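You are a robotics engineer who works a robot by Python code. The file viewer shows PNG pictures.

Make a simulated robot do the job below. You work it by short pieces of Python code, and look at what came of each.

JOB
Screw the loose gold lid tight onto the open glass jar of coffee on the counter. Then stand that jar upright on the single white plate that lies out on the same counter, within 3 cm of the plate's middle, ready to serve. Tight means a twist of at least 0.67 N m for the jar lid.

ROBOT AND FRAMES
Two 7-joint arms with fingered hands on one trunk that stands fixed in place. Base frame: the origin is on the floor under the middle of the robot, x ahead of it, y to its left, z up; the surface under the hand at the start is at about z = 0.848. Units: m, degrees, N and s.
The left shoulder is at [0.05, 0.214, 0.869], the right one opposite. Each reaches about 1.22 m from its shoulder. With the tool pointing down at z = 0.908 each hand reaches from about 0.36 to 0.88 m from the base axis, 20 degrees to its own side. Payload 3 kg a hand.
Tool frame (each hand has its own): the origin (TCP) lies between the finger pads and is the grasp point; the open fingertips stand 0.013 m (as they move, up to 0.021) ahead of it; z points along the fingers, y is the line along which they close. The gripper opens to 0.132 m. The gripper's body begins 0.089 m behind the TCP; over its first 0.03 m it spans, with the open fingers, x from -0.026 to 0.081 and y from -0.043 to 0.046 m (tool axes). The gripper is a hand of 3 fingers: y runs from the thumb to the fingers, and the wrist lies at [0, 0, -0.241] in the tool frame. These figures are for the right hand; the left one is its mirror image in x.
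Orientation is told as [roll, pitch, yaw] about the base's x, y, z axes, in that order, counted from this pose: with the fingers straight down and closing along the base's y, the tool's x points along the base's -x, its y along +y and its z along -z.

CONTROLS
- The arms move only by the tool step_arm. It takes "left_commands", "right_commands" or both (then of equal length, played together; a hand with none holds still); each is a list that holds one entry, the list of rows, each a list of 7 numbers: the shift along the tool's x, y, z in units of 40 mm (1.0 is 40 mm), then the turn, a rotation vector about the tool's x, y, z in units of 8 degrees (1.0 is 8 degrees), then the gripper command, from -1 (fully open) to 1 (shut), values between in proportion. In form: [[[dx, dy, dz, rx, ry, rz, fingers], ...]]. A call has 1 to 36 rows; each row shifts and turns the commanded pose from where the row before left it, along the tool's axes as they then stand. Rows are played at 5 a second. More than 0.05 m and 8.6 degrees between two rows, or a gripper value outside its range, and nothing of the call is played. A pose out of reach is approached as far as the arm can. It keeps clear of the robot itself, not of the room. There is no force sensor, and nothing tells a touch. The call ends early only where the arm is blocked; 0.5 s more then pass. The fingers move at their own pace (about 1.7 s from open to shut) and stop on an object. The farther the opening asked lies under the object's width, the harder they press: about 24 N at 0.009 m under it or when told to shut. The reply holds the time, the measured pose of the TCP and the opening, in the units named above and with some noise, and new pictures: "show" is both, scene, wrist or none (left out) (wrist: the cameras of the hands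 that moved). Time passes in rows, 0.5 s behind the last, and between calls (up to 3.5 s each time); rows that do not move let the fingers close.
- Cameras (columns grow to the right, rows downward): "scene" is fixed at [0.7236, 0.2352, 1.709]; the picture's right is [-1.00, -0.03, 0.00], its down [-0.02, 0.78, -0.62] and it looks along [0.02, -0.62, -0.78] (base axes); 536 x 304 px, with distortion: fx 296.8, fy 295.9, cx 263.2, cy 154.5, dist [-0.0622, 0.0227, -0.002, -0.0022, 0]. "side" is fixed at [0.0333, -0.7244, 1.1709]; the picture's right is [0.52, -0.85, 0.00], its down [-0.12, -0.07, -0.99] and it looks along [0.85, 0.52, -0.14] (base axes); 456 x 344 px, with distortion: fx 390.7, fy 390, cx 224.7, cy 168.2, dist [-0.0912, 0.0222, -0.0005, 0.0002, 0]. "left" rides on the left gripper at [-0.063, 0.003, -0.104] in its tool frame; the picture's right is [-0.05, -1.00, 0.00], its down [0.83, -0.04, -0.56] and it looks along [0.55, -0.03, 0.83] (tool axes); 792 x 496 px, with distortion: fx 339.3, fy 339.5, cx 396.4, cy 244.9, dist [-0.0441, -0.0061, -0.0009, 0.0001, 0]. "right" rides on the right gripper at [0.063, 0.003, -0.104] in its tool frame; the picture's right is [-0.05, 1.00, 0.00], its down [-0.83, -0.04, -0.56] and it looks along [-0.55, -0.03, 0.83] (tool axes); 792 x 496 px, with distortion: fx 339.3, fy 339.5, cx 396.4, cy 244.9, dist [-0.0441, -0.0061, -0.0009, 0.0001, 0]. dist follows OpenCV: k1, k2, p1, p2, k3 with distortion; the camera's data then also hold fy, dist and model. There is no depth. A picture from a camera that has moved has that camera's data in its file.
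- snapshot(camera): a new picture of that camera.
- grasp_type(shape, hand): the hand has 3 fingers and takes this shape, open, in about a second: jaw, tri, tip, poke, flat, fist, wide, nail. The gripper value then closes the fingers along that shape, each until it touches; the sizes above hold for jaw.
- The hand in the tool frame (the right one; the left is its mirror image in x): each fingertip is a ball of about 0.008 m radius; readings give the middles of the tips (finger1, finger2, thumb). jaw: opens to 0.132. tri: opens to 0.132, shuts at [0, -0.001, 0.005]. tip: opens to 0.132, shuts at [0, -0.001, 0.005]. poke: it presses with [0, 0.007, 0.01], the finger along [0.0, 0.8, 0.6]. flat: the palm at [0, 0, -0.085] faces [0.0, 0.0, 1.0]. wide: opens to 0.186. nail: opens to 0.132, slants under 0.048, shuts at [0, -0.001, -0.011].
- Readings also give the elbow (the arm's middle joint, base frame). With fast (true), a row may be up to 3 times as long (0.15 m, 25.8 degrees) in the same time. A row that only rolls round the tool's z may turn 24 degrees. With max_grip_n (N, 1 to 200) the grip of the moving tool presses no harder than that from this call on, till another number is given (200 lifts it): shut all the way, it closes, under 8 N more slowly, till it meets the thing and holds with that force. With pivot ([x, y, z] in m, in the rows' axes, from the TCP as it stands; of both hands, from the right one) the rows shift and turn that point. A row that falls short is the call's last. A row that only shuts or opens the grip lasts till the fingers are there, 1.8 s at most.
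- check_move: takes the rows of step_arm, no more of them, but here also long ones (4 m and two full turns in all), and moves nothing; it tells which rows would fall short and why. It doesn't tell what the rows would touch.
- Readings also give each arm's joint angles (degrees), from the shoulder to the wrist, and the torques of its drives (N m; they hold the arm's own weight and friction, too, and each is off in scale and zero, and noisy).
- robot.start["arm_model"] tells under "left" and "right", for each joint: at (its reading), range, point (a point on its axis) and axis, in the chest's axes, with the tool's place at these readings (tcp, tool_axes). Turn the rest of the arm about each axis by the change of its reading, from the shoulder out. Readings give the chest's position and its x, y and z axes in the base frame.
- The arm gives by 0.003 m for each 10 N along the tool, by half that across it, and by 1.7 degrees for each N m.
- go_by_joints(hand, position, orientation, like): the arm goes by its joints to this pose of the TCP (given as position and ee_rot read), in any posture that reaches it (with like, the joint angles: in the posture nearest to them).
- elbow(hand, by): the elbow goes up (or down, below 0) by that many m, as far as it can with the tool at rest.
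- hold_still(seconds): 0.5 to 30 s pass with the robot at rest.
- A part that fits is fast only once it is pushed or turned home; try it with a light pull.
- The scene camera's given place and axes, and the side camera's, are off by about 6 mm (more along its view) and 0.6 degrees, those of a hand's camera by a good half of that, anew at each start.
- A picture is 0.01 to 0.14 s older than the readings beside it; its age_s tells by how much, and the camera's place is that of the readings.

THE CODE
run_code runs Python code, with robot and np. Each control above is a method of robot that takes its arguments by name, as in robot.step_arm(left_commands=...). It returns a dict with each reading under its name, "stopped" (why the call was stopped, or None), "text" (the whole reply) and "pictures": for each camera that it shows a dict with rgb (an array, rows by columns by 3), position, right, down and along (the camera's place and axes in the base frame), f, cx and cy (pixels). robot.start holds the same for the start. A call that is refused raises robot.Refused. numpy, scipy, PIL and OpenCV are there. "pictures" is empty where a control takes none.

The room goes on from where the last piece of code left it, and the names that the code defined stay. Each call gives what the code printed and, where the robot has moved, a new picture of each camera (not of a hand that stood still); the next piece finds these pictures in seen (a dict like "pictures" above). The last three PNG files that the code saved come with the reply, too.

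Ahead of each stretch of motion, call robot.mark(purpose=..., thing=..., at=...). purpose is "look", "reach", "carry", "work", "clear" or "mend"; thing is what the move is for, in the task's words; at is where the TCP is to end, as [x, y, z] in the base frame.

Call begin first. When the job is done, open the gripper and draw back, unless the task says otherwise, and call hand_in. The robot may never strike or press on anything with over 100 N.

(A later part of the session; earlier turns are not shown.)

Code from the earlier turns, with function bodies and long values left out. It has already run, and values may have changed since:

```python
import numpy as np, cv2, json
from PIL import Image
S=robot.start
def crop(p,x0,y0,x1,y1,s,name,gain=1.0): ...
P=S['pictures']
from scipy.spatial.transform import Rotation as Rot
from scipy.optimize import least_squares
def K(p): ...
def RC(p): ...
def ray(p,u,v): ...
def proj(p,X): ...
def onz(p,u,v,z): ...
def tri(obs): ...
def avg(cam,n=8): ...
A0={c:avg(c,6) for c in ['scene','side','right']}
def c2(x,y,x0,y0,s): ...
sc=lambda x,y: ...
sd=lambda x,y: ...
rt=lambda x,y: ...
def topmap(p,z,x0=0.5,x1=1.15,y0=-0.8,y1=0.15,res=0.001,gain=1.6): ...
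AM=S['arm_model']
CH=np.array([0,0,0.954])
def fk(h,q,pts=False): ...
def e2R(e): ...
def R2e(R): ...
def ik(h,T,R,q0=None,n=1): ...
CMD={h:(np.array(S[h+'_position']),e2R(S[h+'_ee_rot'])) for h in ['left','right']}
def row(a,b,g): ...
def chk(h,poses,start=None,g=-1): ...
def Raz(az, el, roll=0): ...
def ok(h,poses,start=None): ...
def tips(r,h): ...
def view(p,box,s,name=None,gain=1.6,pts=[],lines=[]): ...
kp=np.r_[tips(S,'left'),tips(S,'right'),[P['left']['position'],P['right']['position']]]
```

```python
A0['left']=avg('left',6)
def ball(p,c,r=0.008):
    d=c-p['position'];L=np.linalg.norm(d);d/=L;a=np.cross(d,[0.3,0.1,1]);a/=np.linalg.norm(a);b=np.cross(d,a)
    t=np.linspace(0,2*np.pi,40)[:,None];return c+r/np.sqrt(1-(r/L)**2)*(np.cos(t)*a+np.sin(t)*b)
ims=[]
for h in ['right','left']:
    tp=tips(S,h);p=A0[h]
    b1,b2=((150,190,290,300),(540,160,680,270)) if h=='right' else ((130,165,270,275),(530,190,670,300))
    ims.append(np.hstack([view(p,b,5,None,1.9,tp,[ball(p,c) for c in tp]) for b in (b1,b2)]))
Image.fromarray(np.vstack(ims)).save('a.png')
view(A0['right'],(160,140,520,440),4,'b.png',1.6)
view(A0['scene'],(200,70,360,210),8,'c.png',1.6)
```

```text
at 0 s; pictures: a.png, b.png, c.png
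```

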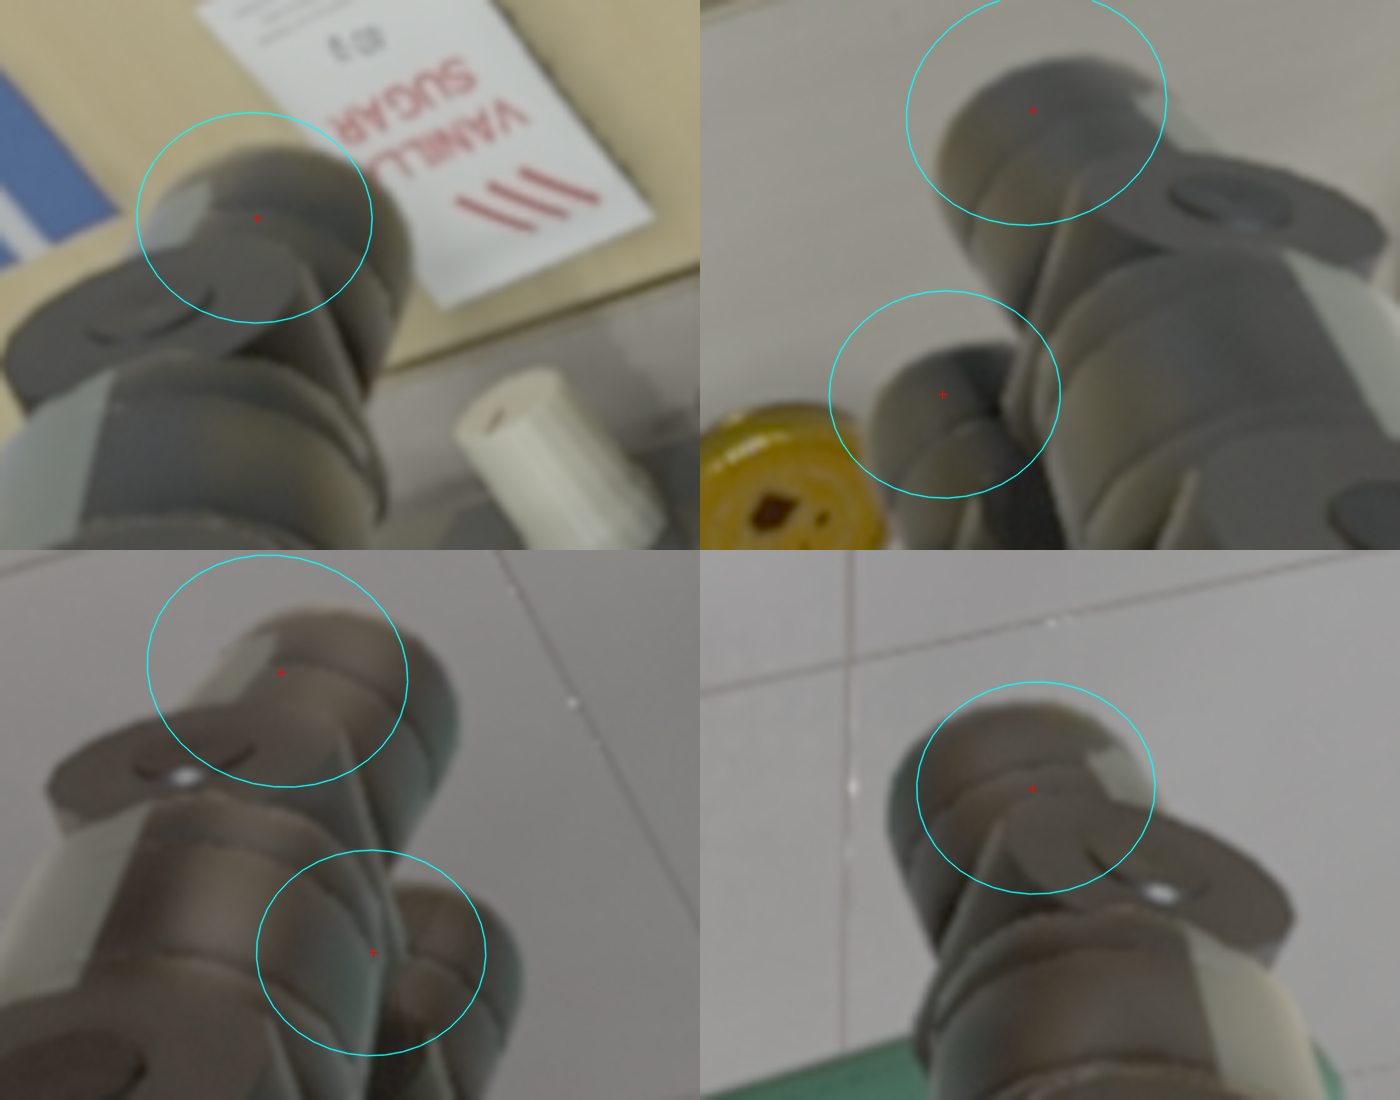

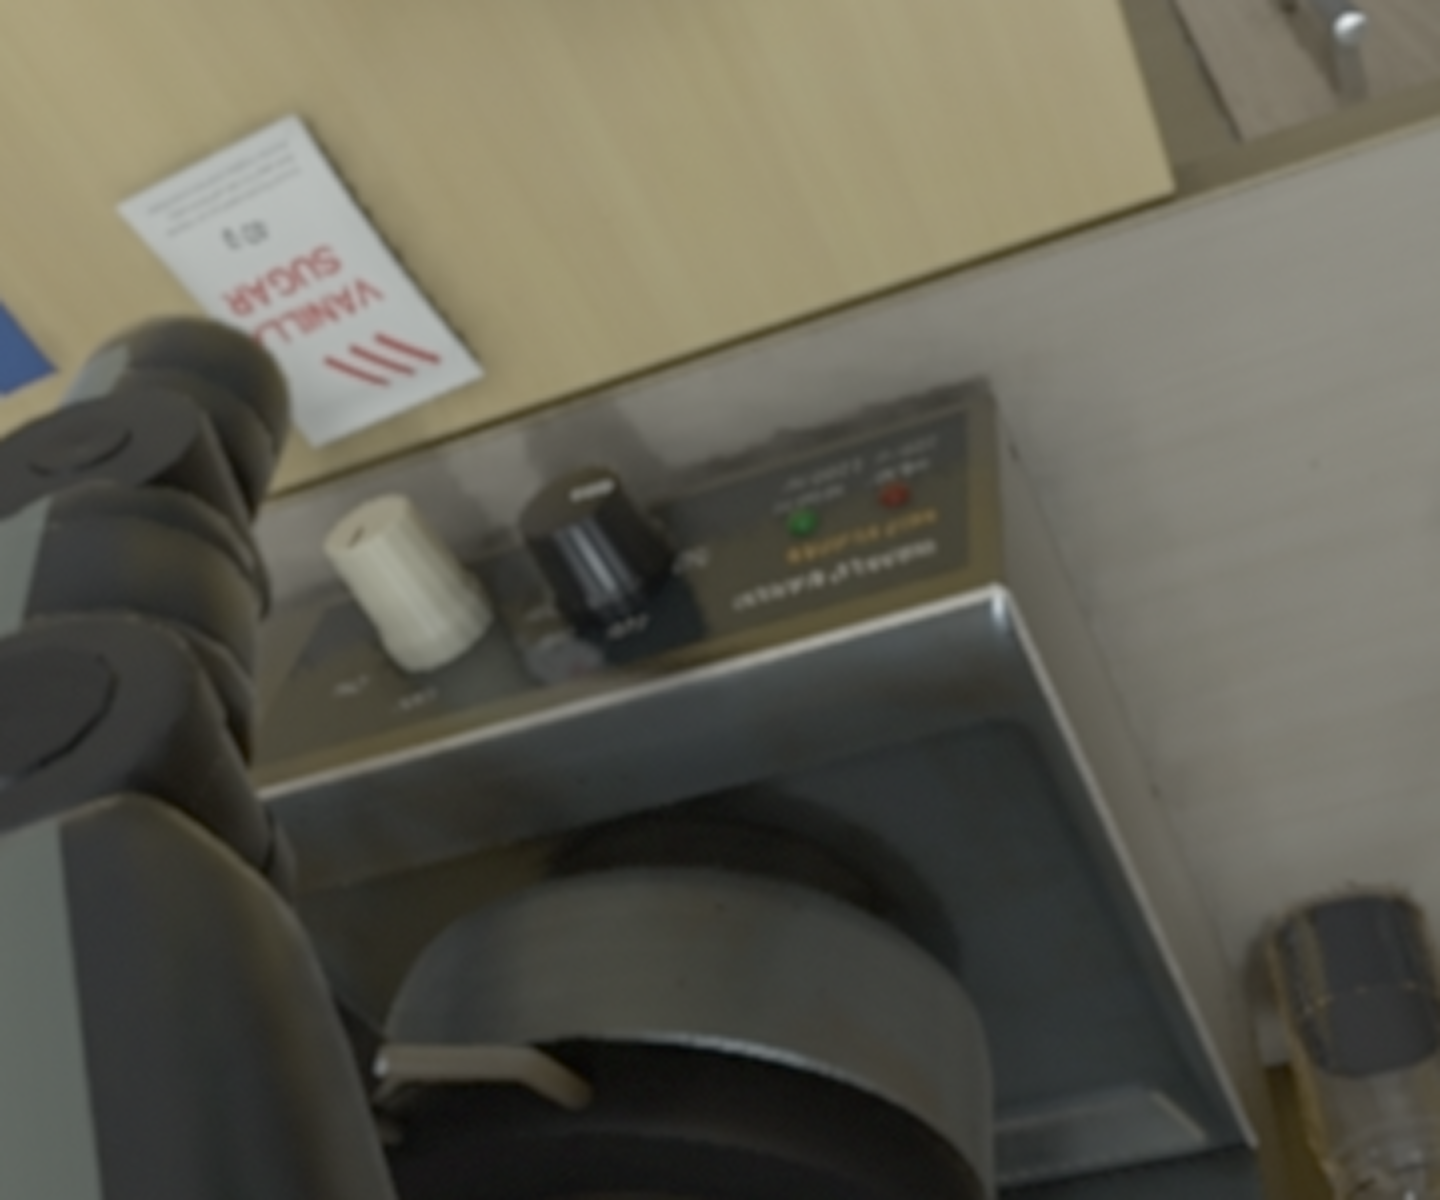

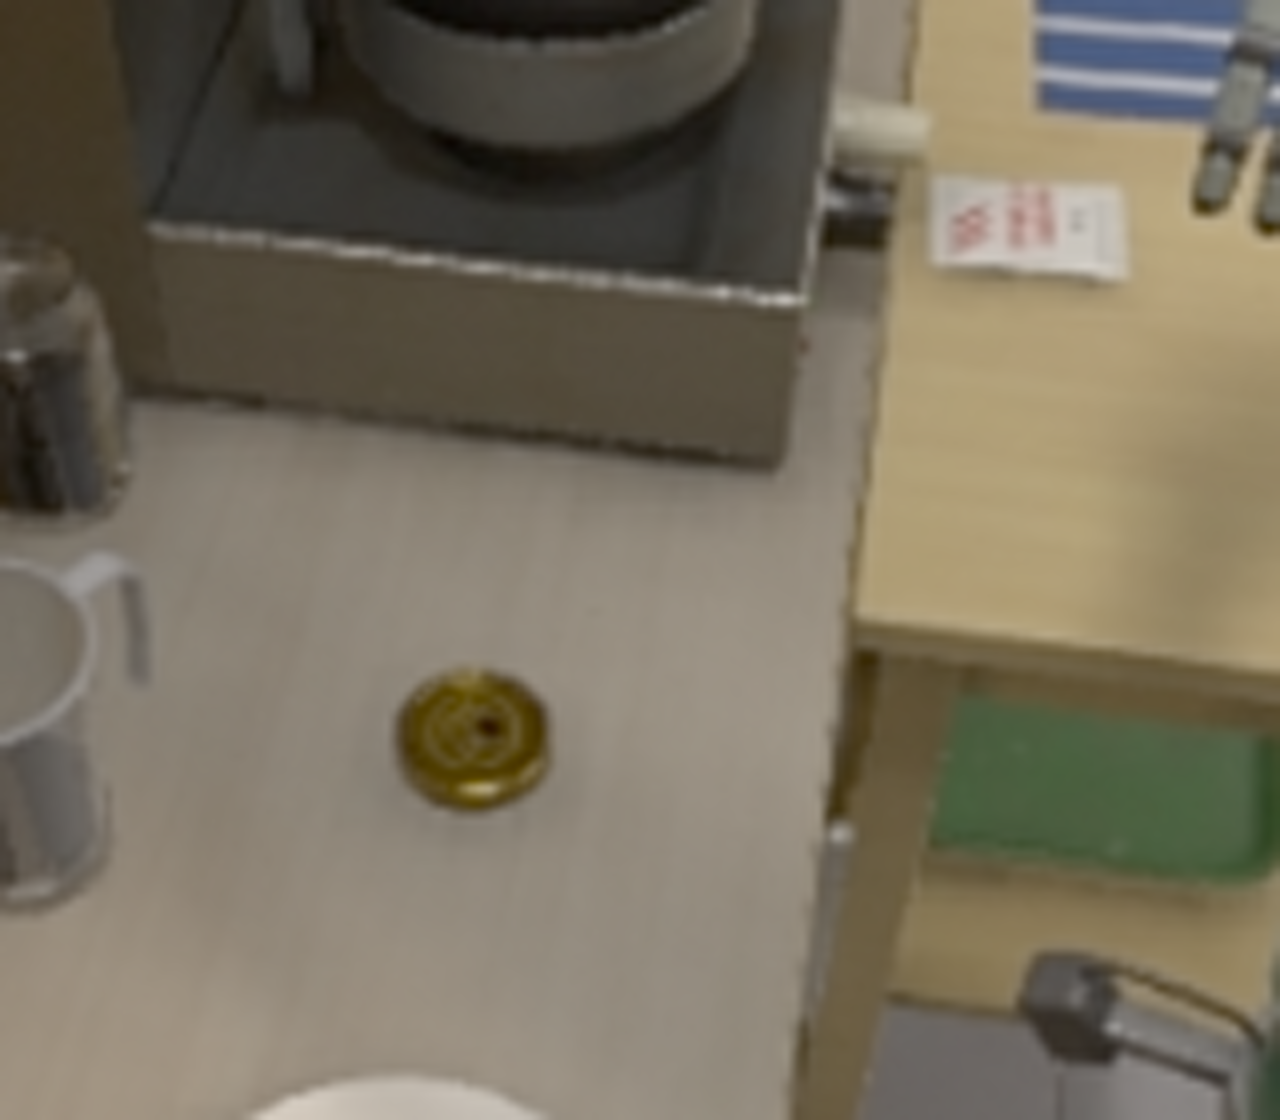

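```python
PICS={'sc0':('scene',A0['scene']),'sd0':('side',A0['side']),'r0':('right',A0['right']),'l0':('left',A0['left'])}
OBS=[];KNOWN={};TIP={}
def ob(name,pic,x,y,box=(0,0),s=1,sig=0.5): OBS.append((name,pic)+c2(x,y,box[0],box[1],s)+(sig,))
def addtips(tag,r,h,nom=None):
    T=np.array(r[h+'_position']);R=e2R(r[h+'_ee_rot'])
    for i,n in enumerate(['f1','f2','th']): TIP[tag+n]=(T,R,np.array((nom or r[h+'_fingertips'])[i]))
addtips('R0',S,'right',[[.012,.074,.005],[-.012,.074,.005],[0,-.075,.004]]);addtips('L0',S,'left',[[-.012,.074,.005],[.012,.074,.005],[0,-.075,.004]])
ob('R0f2','sc0',283,850,(320,0),9,.7);ob('R0f1','sc0',352,872,(320,0),9,.7)
ob('L0f1','sc0',165,862,(320,170),9,.7);ob('L0f2','sc0',263,908,(320,170),9,.7)
for n,x,y in [('L0f2',210,752),('L0f1',266,747),('L0th',305,774),('R0f1',976,666),('R0f2',1050,665),('R0th',1380,686)]: ob(n,'sd0',x,y,(10,0),5,.8)
ob('R0th','r0',290,250,(150,190),5,2);ob('R0f1','r0',360,170,(540,160),5,2);ob('R0f2','r0',280,445,(540,160),5,2)
ob('L0f1','l0',333,173,(130,165),5,2);ob('L0f2','l0',408,435,(130,165),5,2);ob('L0th','l0',308,255,(530,190),5,2)
B1=(160,140);B2=(200,70);B3=(120,160)
for n,a,b,c in [('sug1',(296,113),(1129,278),None),('sug2',(116,208),(1122,187),None),('sug3',(483,373),(931,265),None),('sug4',(314,447),(933,175),None),
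   ('mat',(56,371),(1037,109),None),('tab',(1174,189),(858,621),(640,647)),('wb1',(999,590),(802,298),(886,374)),('wb2',(1255,1145),(150,228),(1120,221)),
   ('wb0',(994,395),(778,467),(869,626)),('red',(894,494),None,(955,544)),('green',(802,522),None,(1040,567))]:
    ob(n,'r0',*a,B1,4,.7)
    if b: ob(n,'sc0',*b,B2,8,.6)
    if c: ob(n,'sd0',*c,B3,4,.6)
ob('spot','sc0',487,726,B2,8);ob('spot','sd0',627,431,B3,4);ob('spot','r0',72,511,(540,160),5)
ob('jar','sc0',362,275,(175,85),14,.8);ob('jar','sd0',447,160,(350,190),14,.8);ob('jar','r0',497,820,(460,350),9,.8)
ob('cup','sc0',232,458,(150,60),5,.8);ob('cup','sd0',682,130,B3,4,1)
ob('plate','sc0',494,872,(150,60),5,1);ob('plate','sd0',235,319,B3,4,1)
CAMS=['scene','side','right','left'];COR={c:np.zeros(6) for c in CAMS};PT={}
def cor(p,cam,d=None):
    d=COR[cam] if d is None else d
    q=dict(p);Rc=RC(p).T;q['position']=p['position']+Rc@d[:3];Rn=Rc@Rot.from_rotvec(d[3:]).as_matrix()
    q['right'],q['down'],q['along']=Rn.T;return q
def BA(extra=None,verbose=True):
    global TOFF
    names=sorted({o[0] for o in OBS if o[0] not in TIP and o[0] not in KNOWN})
    for n in names:
        if n not in PT: PT[n]=tri([(cor(PICS[o[1]][1],PICS[o[1]][0]),o[2],o[3]) for o in OBS if o[0]==n])[0]
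    x0=np.r_[np.concatenate([COR[c] for c in CAMS]),0,0,np.concatenate([PT[n] for n in names])]
    def f(x,det=False):
        D={c:x[6*i:6*i+6] for i,c in enumerate(CAMS)};X=dict(zip(names,x[26:].reshape(-1,3)));X.update(KNOWN)
        for n,(T,R,t) in TIP.items(): X[n]=T+R@(t+[0,-np.sign(t[1])*x[24],x[25]])
        Q={k:cor(p,c,D[c]) for k,(c,p) in PICS.items()}
        r=[(proj(Q[k],X[n])[0]-[u,v])/s for n,k,u,v,s in OBS]
        if det: return D,X,r
        pr=[D[c]/(np.array([.004,.004,.007,.007,.007,.007])*(1 if c in('scene','side') else .55)) for c in CAMS]
        return np.r_[np.concatenate(r),np.concatenate(pr),x[24:26]/.002,extra(X) if extra else []]
    s=least_squares(f,x0,loss='soft_l1',f_scale=2,x_scale=0.003);D,X,r=f(s.x,True);COR.update(D);PT.update({n:X[n] for n in names});TOFF=s.x[24:26]
    if verbose:
        for c in CAMS: print(c,D[c][:3]*1000,np.degrees(D[c][3:]))
        print('tipoff',TOFF)
        for n in names: print(n,X[n])
        print('big',[(o[0],o[1],(e*o[4]).round(1)) for o,e in zip(OBS,r) if np.abs(e).max()>1.8])
BA()
```

```text
scene [ 4.181  -5.6318  5.9269] [0.2009 0.0351 0.3206]
side [ 0.3601 -2.6481 -0.8263] [ 0.4849 -0.1723 -0.307 ]
right [-2.2461 -2.4023 -0.309 ] [ 0.361  -0.1535 -0.1505]
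left [-0.9936 -2.221  -3.1226] [ 0.0402 -0.0395  0.172 ]
tipoff [ 0.0005 -0.0002]
cup [ 0.9455 -0.358   0.9884]
green [ 0.5927 -0.6441  0.9151]
jar [ 0.9649 -0.5779  0.9874]
mat [ 0.4425 -0.8715  0.8572]
plate [ 0.7741 -0.1348  0.8732]
red [ 0.5977 -0.6127  0.9146]
spot [ 0.7445 -0.4146  0.8688]
sug1 [ 0.4138 -0.7208  0.8659]
sug2 [ 0.4079 -0.7937  0.8679]
sug3 [ 0.517  -0.7334  0.8615]
sug4 [ 0.5101 -0.8051  0.8649]
tab [ 0.5748 -0.4967  0.8513]
wb0 [ 0.607  -0.5801  0.8682]
wb1 [ 0.6047 -0.581   0.9729]
wb2 [ 0.9086 -0.6258  0.9744]
big []
at 0 s; pictures: none, as the robot has not moved
```

```python
def circ(c,r,n=60):
    t=np.linspace(0,2*np.pi,n);return np.array(c)+r*np.c_[np.cos(t),np.sin(t),0*t]
def C(k): return cor(PICS[k][1],PICS[k][0])
J=PT['jar'];ZC=0.853
L=[circ(J,0.033),circ([J[0],J[1],ZC],0.04),circ([J[0],J[1],0.95],0.04),circ([J[0],J[1],0.912],0.037)]
Image.fromarray(np.hstack([view(C('sc0'),(175,85,235,145),10,None,1.8,lines=L),view(C('sd0'),(350,190,410,250),10,None,1.8,lines=L),view(C('r0'),(460,345,550,465),5,None,1.9,lines=L)])).save('a.png')
LD=np.array([0.750,-0.414,0.869])
L=[circ(LD,0.034),circ([LD[0],LD[1],ZC],0.034)]
Image.fromarray(np.hstack([view(C('sc0'),(240,142,280,182),12,None,1.6,lines=L),view(C('sd0'),(258,248,298,288),12,None,1.6,lines=L),view(C('r0'),(524,232,584,292),8,None,1.7,lines=L)])).save('b.png')
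Image.fromarray(np.hstack([topmap(C('sc0'),ZC,0.55,1.1,-0.72,0.05),topmap(C('r0'),ZC,0.55,1.1,-0.72,0.05)])).save('c.png')
```

```text
at 0 s; pictures: a.png, b.png, c.png
```

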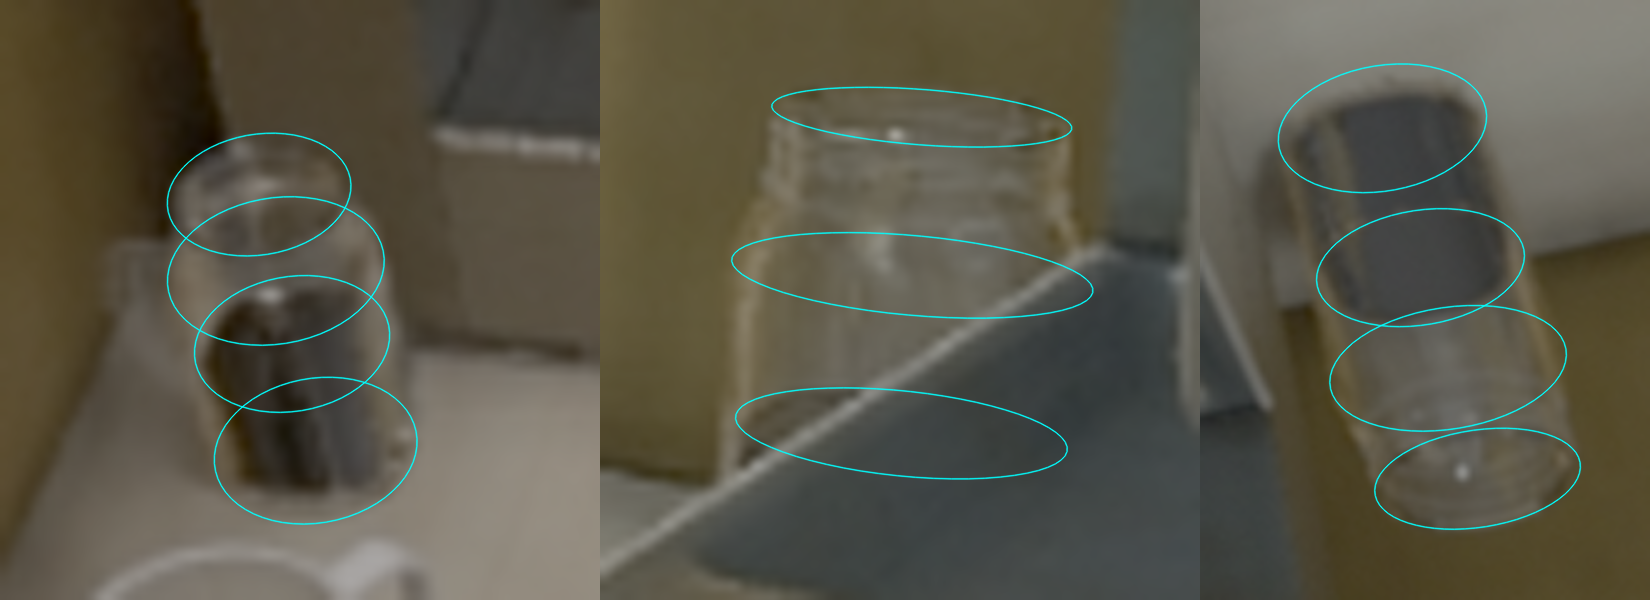

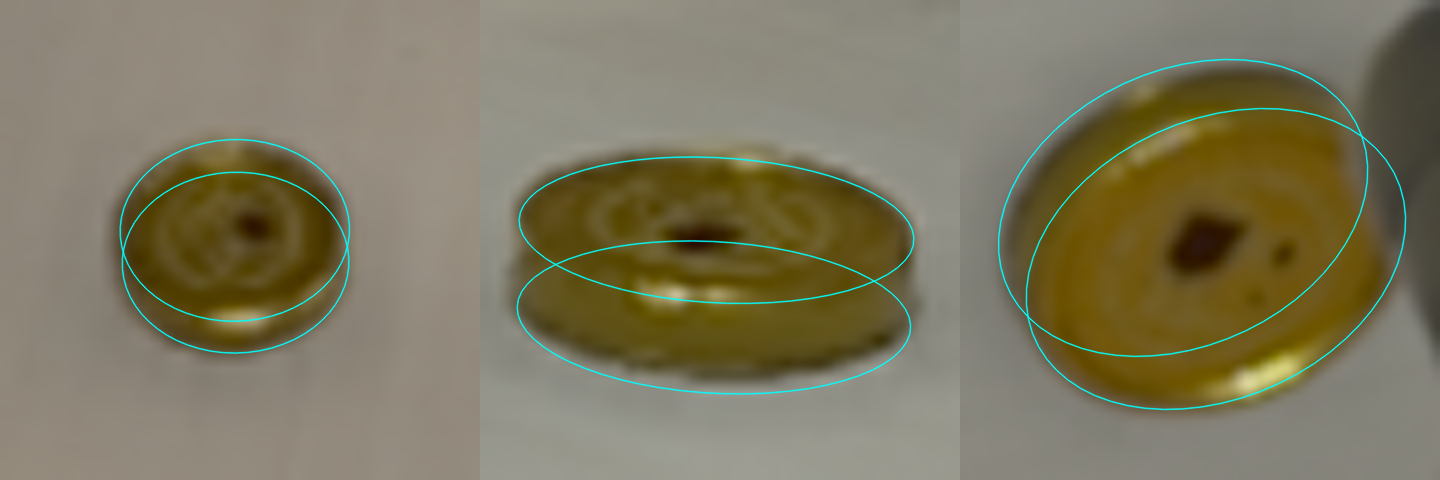

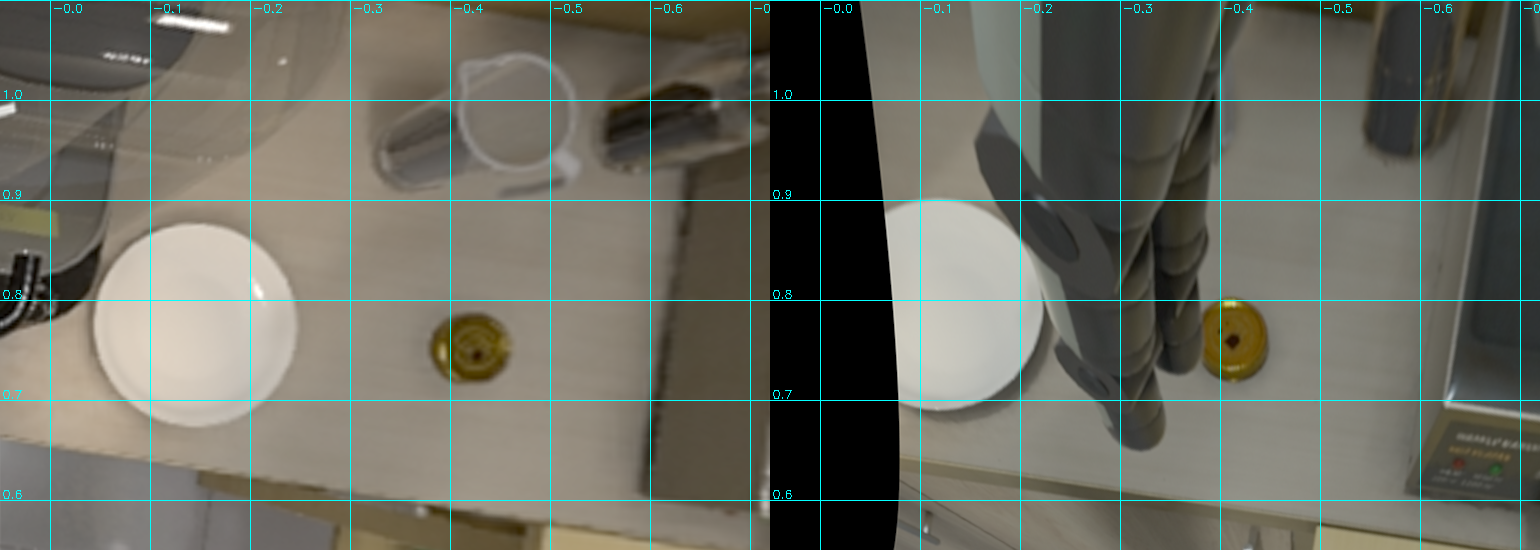

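```python
from scipy.spatial.transform import RotationSpline, Slerp
from scipy.interpolate import CubicSpline, PchipInterpolator
for h in ['left','right']:
    CMD[h]=(np.array(AM[h]['tcp'])+CH,Raz(-26.11,90))
GR={'left':-1.,'right':-1.}
gw=lambda w: float(np.clip(1-2*w/0.132,-1,1))
def path(start,ways,n=None,v=0.036,w=6.5,ease=(1,1)):
    Ps=[start]+list(ways)
    d=[max(np.linalg.norm(b[0]-a[0])/v,np.degrees(Rot.from_matrix(a[1].T@b[1]).magnitude())/w,1e-3) for a,b in zip(Ps,Ps[1:])]
    s=np.r_[0,np.cumsum(d)];tot=s[-1]
    pos=PchipInterpolator(s,[p[0] for p in Ps]) if len(Ps)>2 else (lambda u:Ps[0][0]+(Ps[1][0]-Ps[0][0])*u/tot)
    rs=Rot.from_matrix([p[1] for p in Ps]);rot=RotationSpline(s,rs) if len(Ps)>2 else Slerp(s,rs)
    if n is None: n=int(np.ceil(tot+1.2*sum(ease)))
    k=np.arange(n)+.5;sp=np.ones(n)
    if ease[0]: sp=np.minimum(sp,k/2.5)
    if ease[1]: sp=np.minimum(sp,(n-k)/2.5)
    u=np.minimum(np.cumsum(sp)/sp.sum()*tot,tot)
    return [(np.array(pos(x)),rot(x).as_matrix()) for x in u]
def mkrows(h,poses,g):
    a=CMD[h];n=len(poses)
    gs=[GR[h]]*n if g is None else (list(np.linspace(GR[h],g,n+1)[1:]) if np.isscalar(g) else list(g))
    rows=[]
    for b,x in zip(poses,gs): rows.append([float(y) for y in row(a,b,x)]);a=b
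    return rows
LOG=[]
def rep(r,hs):
    print('t',r.get('clock'),'stopped',r['stopped'])
    for h in hs:
        T=np.array(r[h+'_position']);R=e2R(r[h+'_ee_rot'])
        print(h,T,r[h+'_ee_rot'],'err mm',((T-CMD[h][0])*1000).round(1),'deg',np.degrees(Rot.from_matrix(R@CMD[h][1].T).as_rotvec()).round(2),'w',r[h+'_gripper_width'])
        print('   q',r[h+'_joint angles'],'tau',r[h+'_joint torques'],'elbow',r[h+'_elbow']);print('   tips',r[h+'_fingertips'])
def go(right=None,left=None,gr=None,gl=None,dry=False,**kw):
    d={h:(p,g) for h,p,g in [('right',right,gr),('left',left,gl)] if p is not None}
    rows={h:mkrows(h,p,g) for h,(p,g) in d.items()}
    if dry:
        for h,r in rows.items():
            r=np.array(r);print(h,len(r),'max step',np.linalg.norm(r[:,:3],axis=1).max()*.04,np.linalg.norm(r[:,3:6],axis=1).max()*8)
        print(robot.check_move(**{h+'_commands':[r] for h,r in rows.items()})['text']);return
    r=robot.step_arm(**{h+'_commands':[x] for h,x in rows.items()},**kw)
    for h,(p,g) in d.items(): CMD[h]=p[-1];GR[h]=rows[h][-1][6]
    LOG.append(r);rep(r,d)
    if r['stopped']: print(r['text'])
    return r
Gj=(np.array([0.965,-0.578,0.925]),Raz(-46,30))
WA=(np.array([0.815,-0.462,1.03]),Raz(-40,46))
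WB=(Gj[0]-0.07*Gj[1][:,2],Gj[1])
pa=path(CMD['right'],[WA])
go(right=pa+path(WA,[WB,Gj]),gr=gw(0.10),dry=True)
robot.mark(purpose='reach',thing='open glass jar of coffee',at=[float(x) for x in Gj[0]])
r=go(right=pa,gr=gw(0.104))
```

```text
right 23 max step 0.03431951229111692 4.6316792071805475
every row is in reach
right fingertips at the last pose, as now bent (base frame): [[1.017, -0.525, 0.912], [1.025, -0.534, 0.932], [0.913, -0.633, 0.923]]
t 3.3 stopped None
right [ 0.8143 -0.4613  1.0295] [0.2, -43.6, -40.2] err mm [-0.7  0.7 -0.5] deg [ 0.37  0.21 -0.06] w 0.1022
   q [32.4, 11.9, -18.0, 16.5, 3.4, 12.0, -51.9] tau [0.07, -18.73, 5.0, -5.25, -0.37, -0.25, -0.01] elbow [0.4448, -0.2522, 1.3188]
   tips [[0.012, 0.0575, 0.0056], [-0.013, 0.0583, 0.0063], [-0.0002, -0.0567, 0.0044]]
at 3 s; pictures: scene, right, side
```

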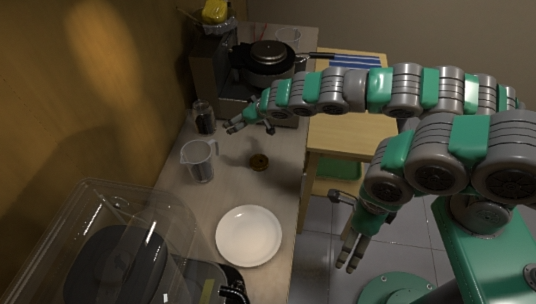

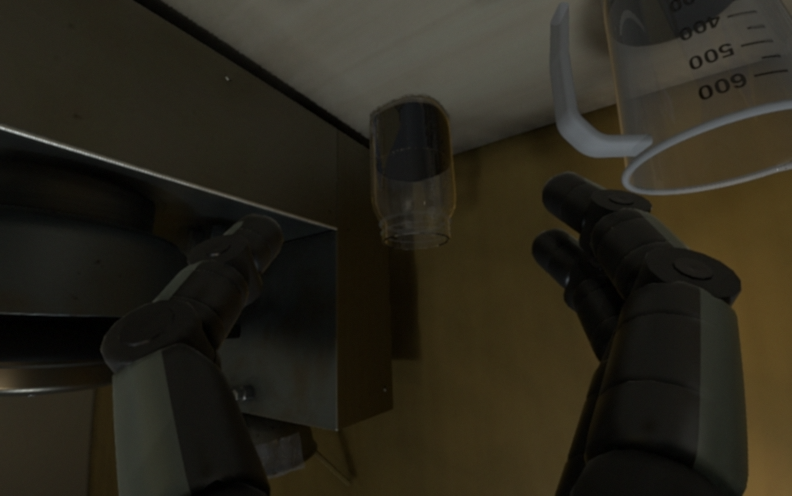

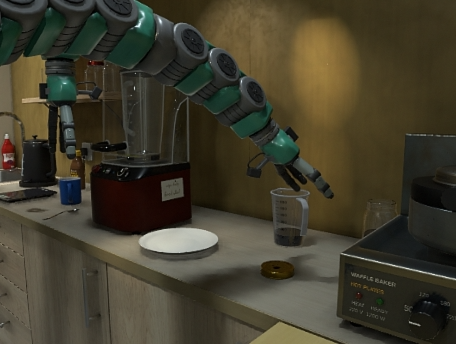

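```python
A1={c:avg(c,8) for c in ['right','side','scene']}
PICS['r1']=('right',A1['right']);PICS['sd1']=('side',A1['side']);PICS['sc1']=('scene',A1['scene'])
view(C('r1'),(320,80,480,265),7,'a.png',2.4,pts=[PT['jar'],PT['wb2']])
view(C('r1'),(0,0,792,496),2,'b.png',2.2,pts=[PT['jar'],PT['wb2'],PT['cup']])
Image.fromarray(np.hstack([view(C('sd1'),(240,120,350,260),7,None,1.7,tips(r,'right')),view(C('sc1'),(175,90,285,230),7,None,1.7,tips(r,'right'))])).save('c.png')
```

```text
at 3 s; pictures: a.png, b.png, c.png
```

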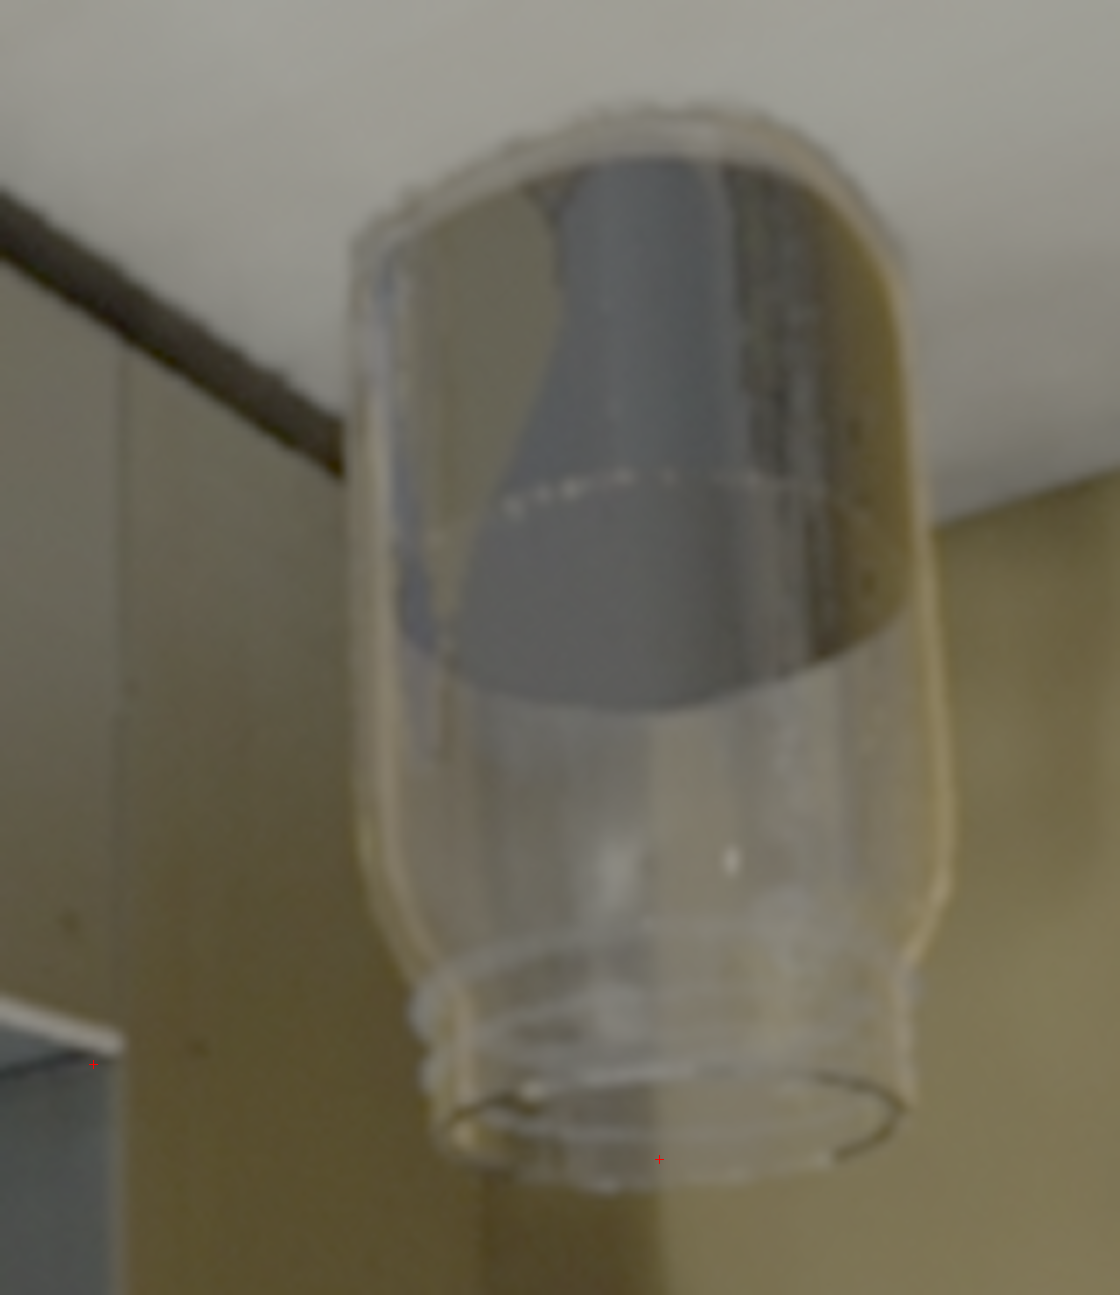

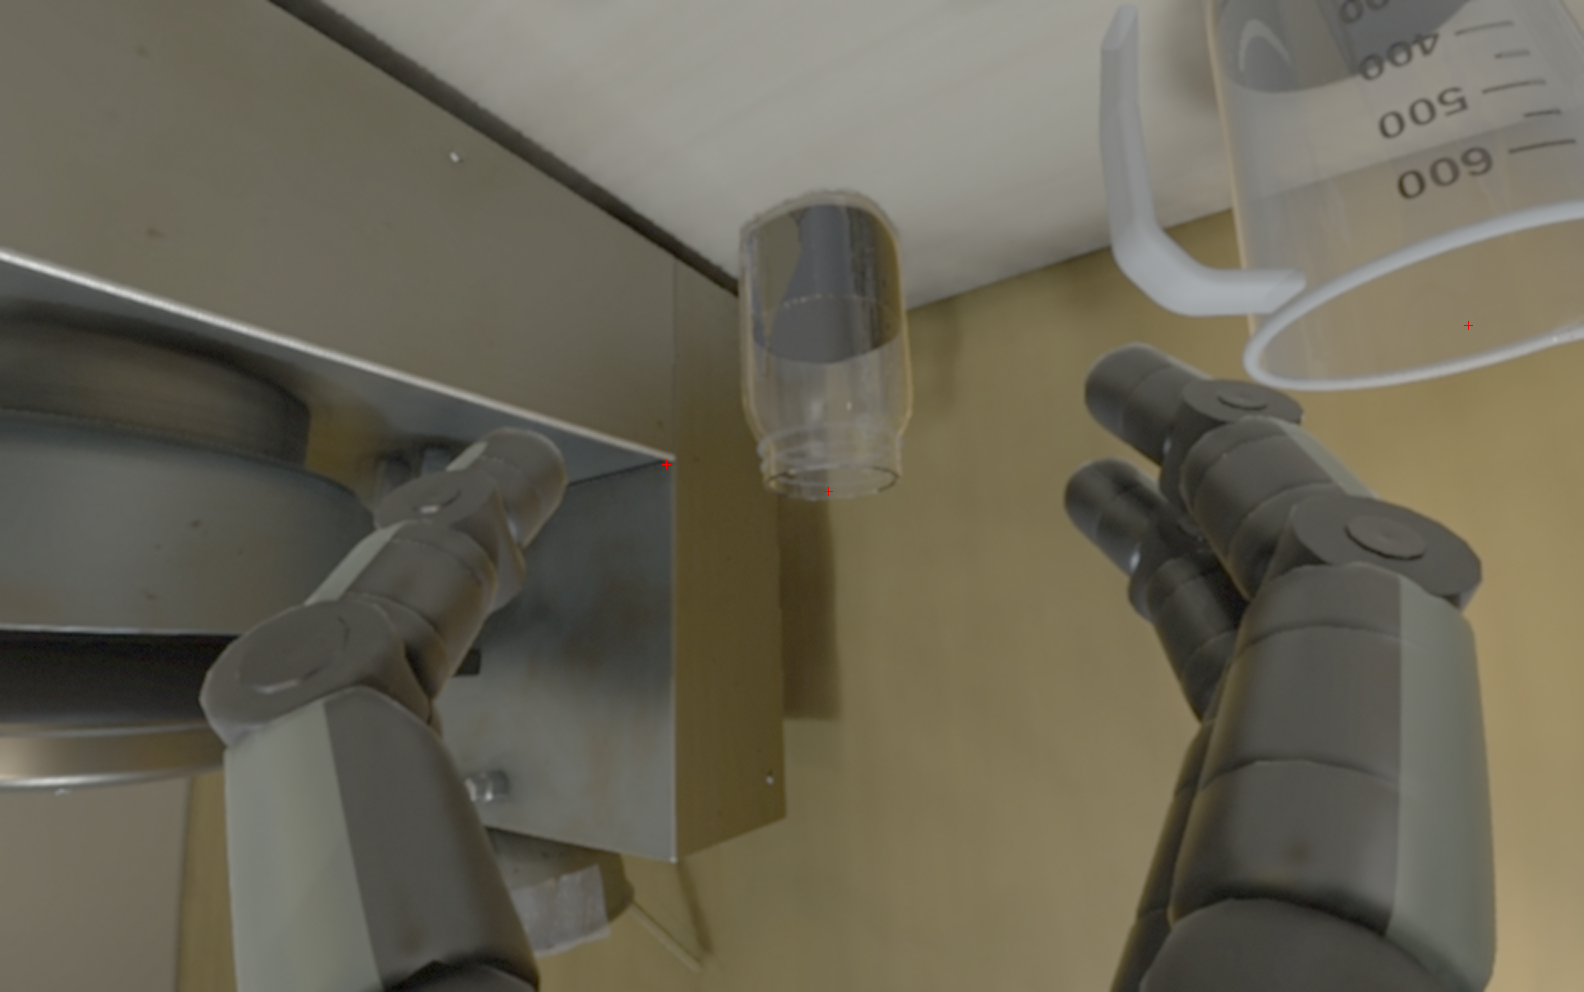

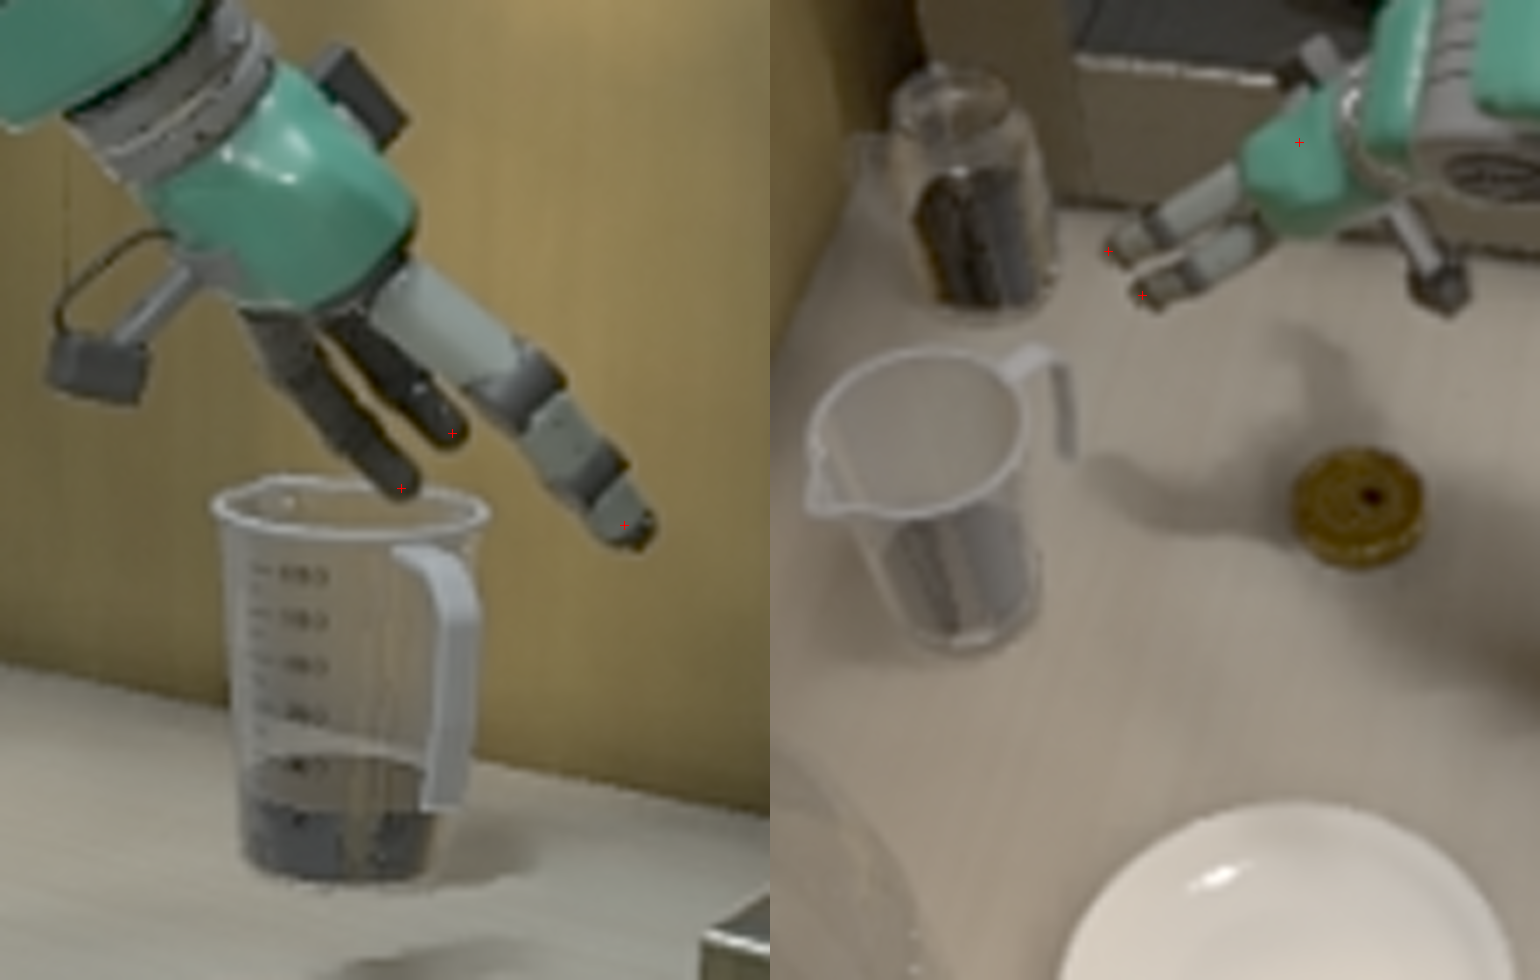

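```python
def reads(h,n=10):
    return None
Bj=(320,80)
ob('jar','r1',672,1130,Bj,7,.7);ob('wb2','r1',122,1046,Bj,7,.7)
ob('cup','r1',1490,295,(0,0),2,5)
T1=CMD['right']
TIP['R1f1']=(T1[0],T1[1],np.array([.012,.0575,.005]));TIP['R1f2']=(T1[0],T1[1],np.array([-.012,.0575,.005]));TIP['R1th']=(T1[0],T1[1],np.array([0,-.0575,.004]))
ob('R1f1','sd1',400,480,(240,120),7,.7);ob('R1f2','sd1',448,429,(240,120),7,.7);ob('R1th','sd1',630,526,(240,120),7,.7)
ob('R1f1','sc1',1150-770,292,(175,90),7,.7);ob('R1f2','sc1',1121-770,250,(175,90),7,.7)
ob('R1th','r1',519,473,(0,0),2,2.5);ob('R1f1','r1',1136,388,(0,0),2,2.5);ob('R1f2','r1',1107,497,(0,0),2,2.5)
ob('hand_bot','r1',1119,25,(0,0),2,2);ob('hand_bot','sd1',444,806,(240,120),7,.7);ob('hand_bot','sc1',1069-770,452,(175,90),7,.8)
ob('hand_top','r1',1175,292,(0,0),2,3);ob('hand_top','sd1',452,578,(240,120),7,1);ob('hand_top','sc1',1043-770,355,(175,90),7,1)
ob('tow1','r1',677,862,(0,0),2,.7);ob('tow1','sc0',310,290,(150,0),5,.8);ob('tow1','sd0',405.5,134,(0,0),1,1)
ob('tow2','r1',786,817,(0,0),2,.7);ob('tow2','sc0',193,285,(150,0),5,.8)
BA()
def sq(c,a,yaw,n=3,m=80):
    t=np.linspace(0,2*np.pi,m);rr=a/(np.abs(np.cos(t))**n+np.abs(np.sin(t))**n)**(1/n);t=t+np.radians(yaw)
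    return np.array(c)+np.c_[rr*np.cos(t),rr*np.sin(t),0*t]
J=PT['jar']
# liquid surface outline, seen in r1 and r0
l1=[(440,538),(515,505),(572,488),(625,477),(668,475),(750,480),(820,493),(870,520),(908,590),(880,630),(830,660),(760,690),(700,706),(640,711),(560,705),(480,686),(430,660),(400,620)]
l0=[(240,385),(285,358),(365,337),(470,325),(520,338),(545,380),(552,430),(535,475),(480,505),(420,522),(350,532),(290,525),(255,495),(230,440)]
def sqres(X,c,a,yaw,n):
    d=(X[:,:2]-c[:2])@Rot.from_euler('z',yaw,degrees=True).as_matrix()[:2,:2];return (np.abs(d)**n).sum(1)**(1/n)-a
def f(x):
    X=np.array([onz(C('r1'),*c2(u,v,*Bj,7),x[2]) for u,v in l1]+[onz(C('r0'),*c2(u,v,460,350,9),x[2]) for u,v in l0])
    return sqres(X,x[:3],*x[3:])*1000
s=least_squares(f,[J[0],J[1],0.91,0.033,-8,3],x_scale=[.001,.001,.001,.001,1,.1]);print(s.x,s.fun.round(1))
x=s.x
L=[circ(J,0.031),sq(x[:3],*x[3:]),sq([x[0],x[1],0.856],x[3]+.003,*x[4:]),sq([x[0],x[1],0.945],x[3]+.003,*x[4:])]
view(C('r1'),(320,80,480,265),6,'a.png',2.4,lines=L)
Image.fromarray(np.hstack([view(C('sc0'),(175,85,235,145),10,None,1.8,lines=L),view(C('sd0'),(350,190,410,250),10,None,1.8,lines=L),view(C('r0'),(460,345,550,465),5,None,1.9,lines=L)])).save('b.png')
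```

```text
scene [ 3.2001 -7.5196  2.8723] [ 0.0055 -0.0344  0.1711]
side [ 0.0412 -2.6374 -2.4234] [ 0.3897 -0.1208 -0.2693]
right [-2.9939 -1.1746 -0.0854] [ 0.5254 -0.0792 -0.1746]
left [-0.9934 -2.6268 -2.7041] [ 0.0465 -0.0396  0.1736]
tipoff [0.0004 0.0006]
cup [ 0.9481 -0.3549  0.9851]
green [ 0.5937 -0.645   0.9131]
hand_bot [ 0.8983 -0.4145  0.8966]
hand_top [ 0.9012 -0.4143  0.9765]
jar [ 0.9686 -0.5787  0.9835]
mat [ 0.4437 -0.8782  0.8502]
plate [ 0.7758 -0.1336  0.8705]
red [ 0.5987 -0.6135  0.9126]
spot [ 0.7467 -0.4142  0.866 ]
sug1 [ 0.4143 -0.7245  0.8605]
sug2 [ 0.4085 -0.7991  0.8614]
sug3 [ 0.5186 -0.7367  0.8565]
sug4 [ 0.5119 -0.8096  0.8593]
tab [ 0.5758 -0.4969  0.8488]
tow1 [ 0.9159 -0.6276  1.1432]
tow2 [ 0.9936 -0.6383  1.1415]
wb0 [ 0.6084 -0.5807  0.8656]
wb1 [ 0.6061 -0.5818  0.971 ]
wb2 [ 0.9135 -0.6267  0.9712]
big [('R0f1', 'r0', array([ 2., -5.])), ('R1th', 'r1', array([-8.7,  5. ])), ('R1f2', 'r1', array([-0.3,  5.4]))]
[ 0.9692 -0.5787  0.9062  0.0345 -6.8777  2.3771] [ 0.8  0.7  0.4  0.5 -0.1 -0.2  1.3  1.7  0.2 -0.8 -1.   0.7  1.2  0.4
 -0.5  0.7  0.9 -0.4  0.6  0.4 -0.8  0.2  0.3 -2.5 -2.8  0.2  0.6  0.9
  1.   0.5 -2.3 -2.7]
at 3 s; pictures: a.png, b.png
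```

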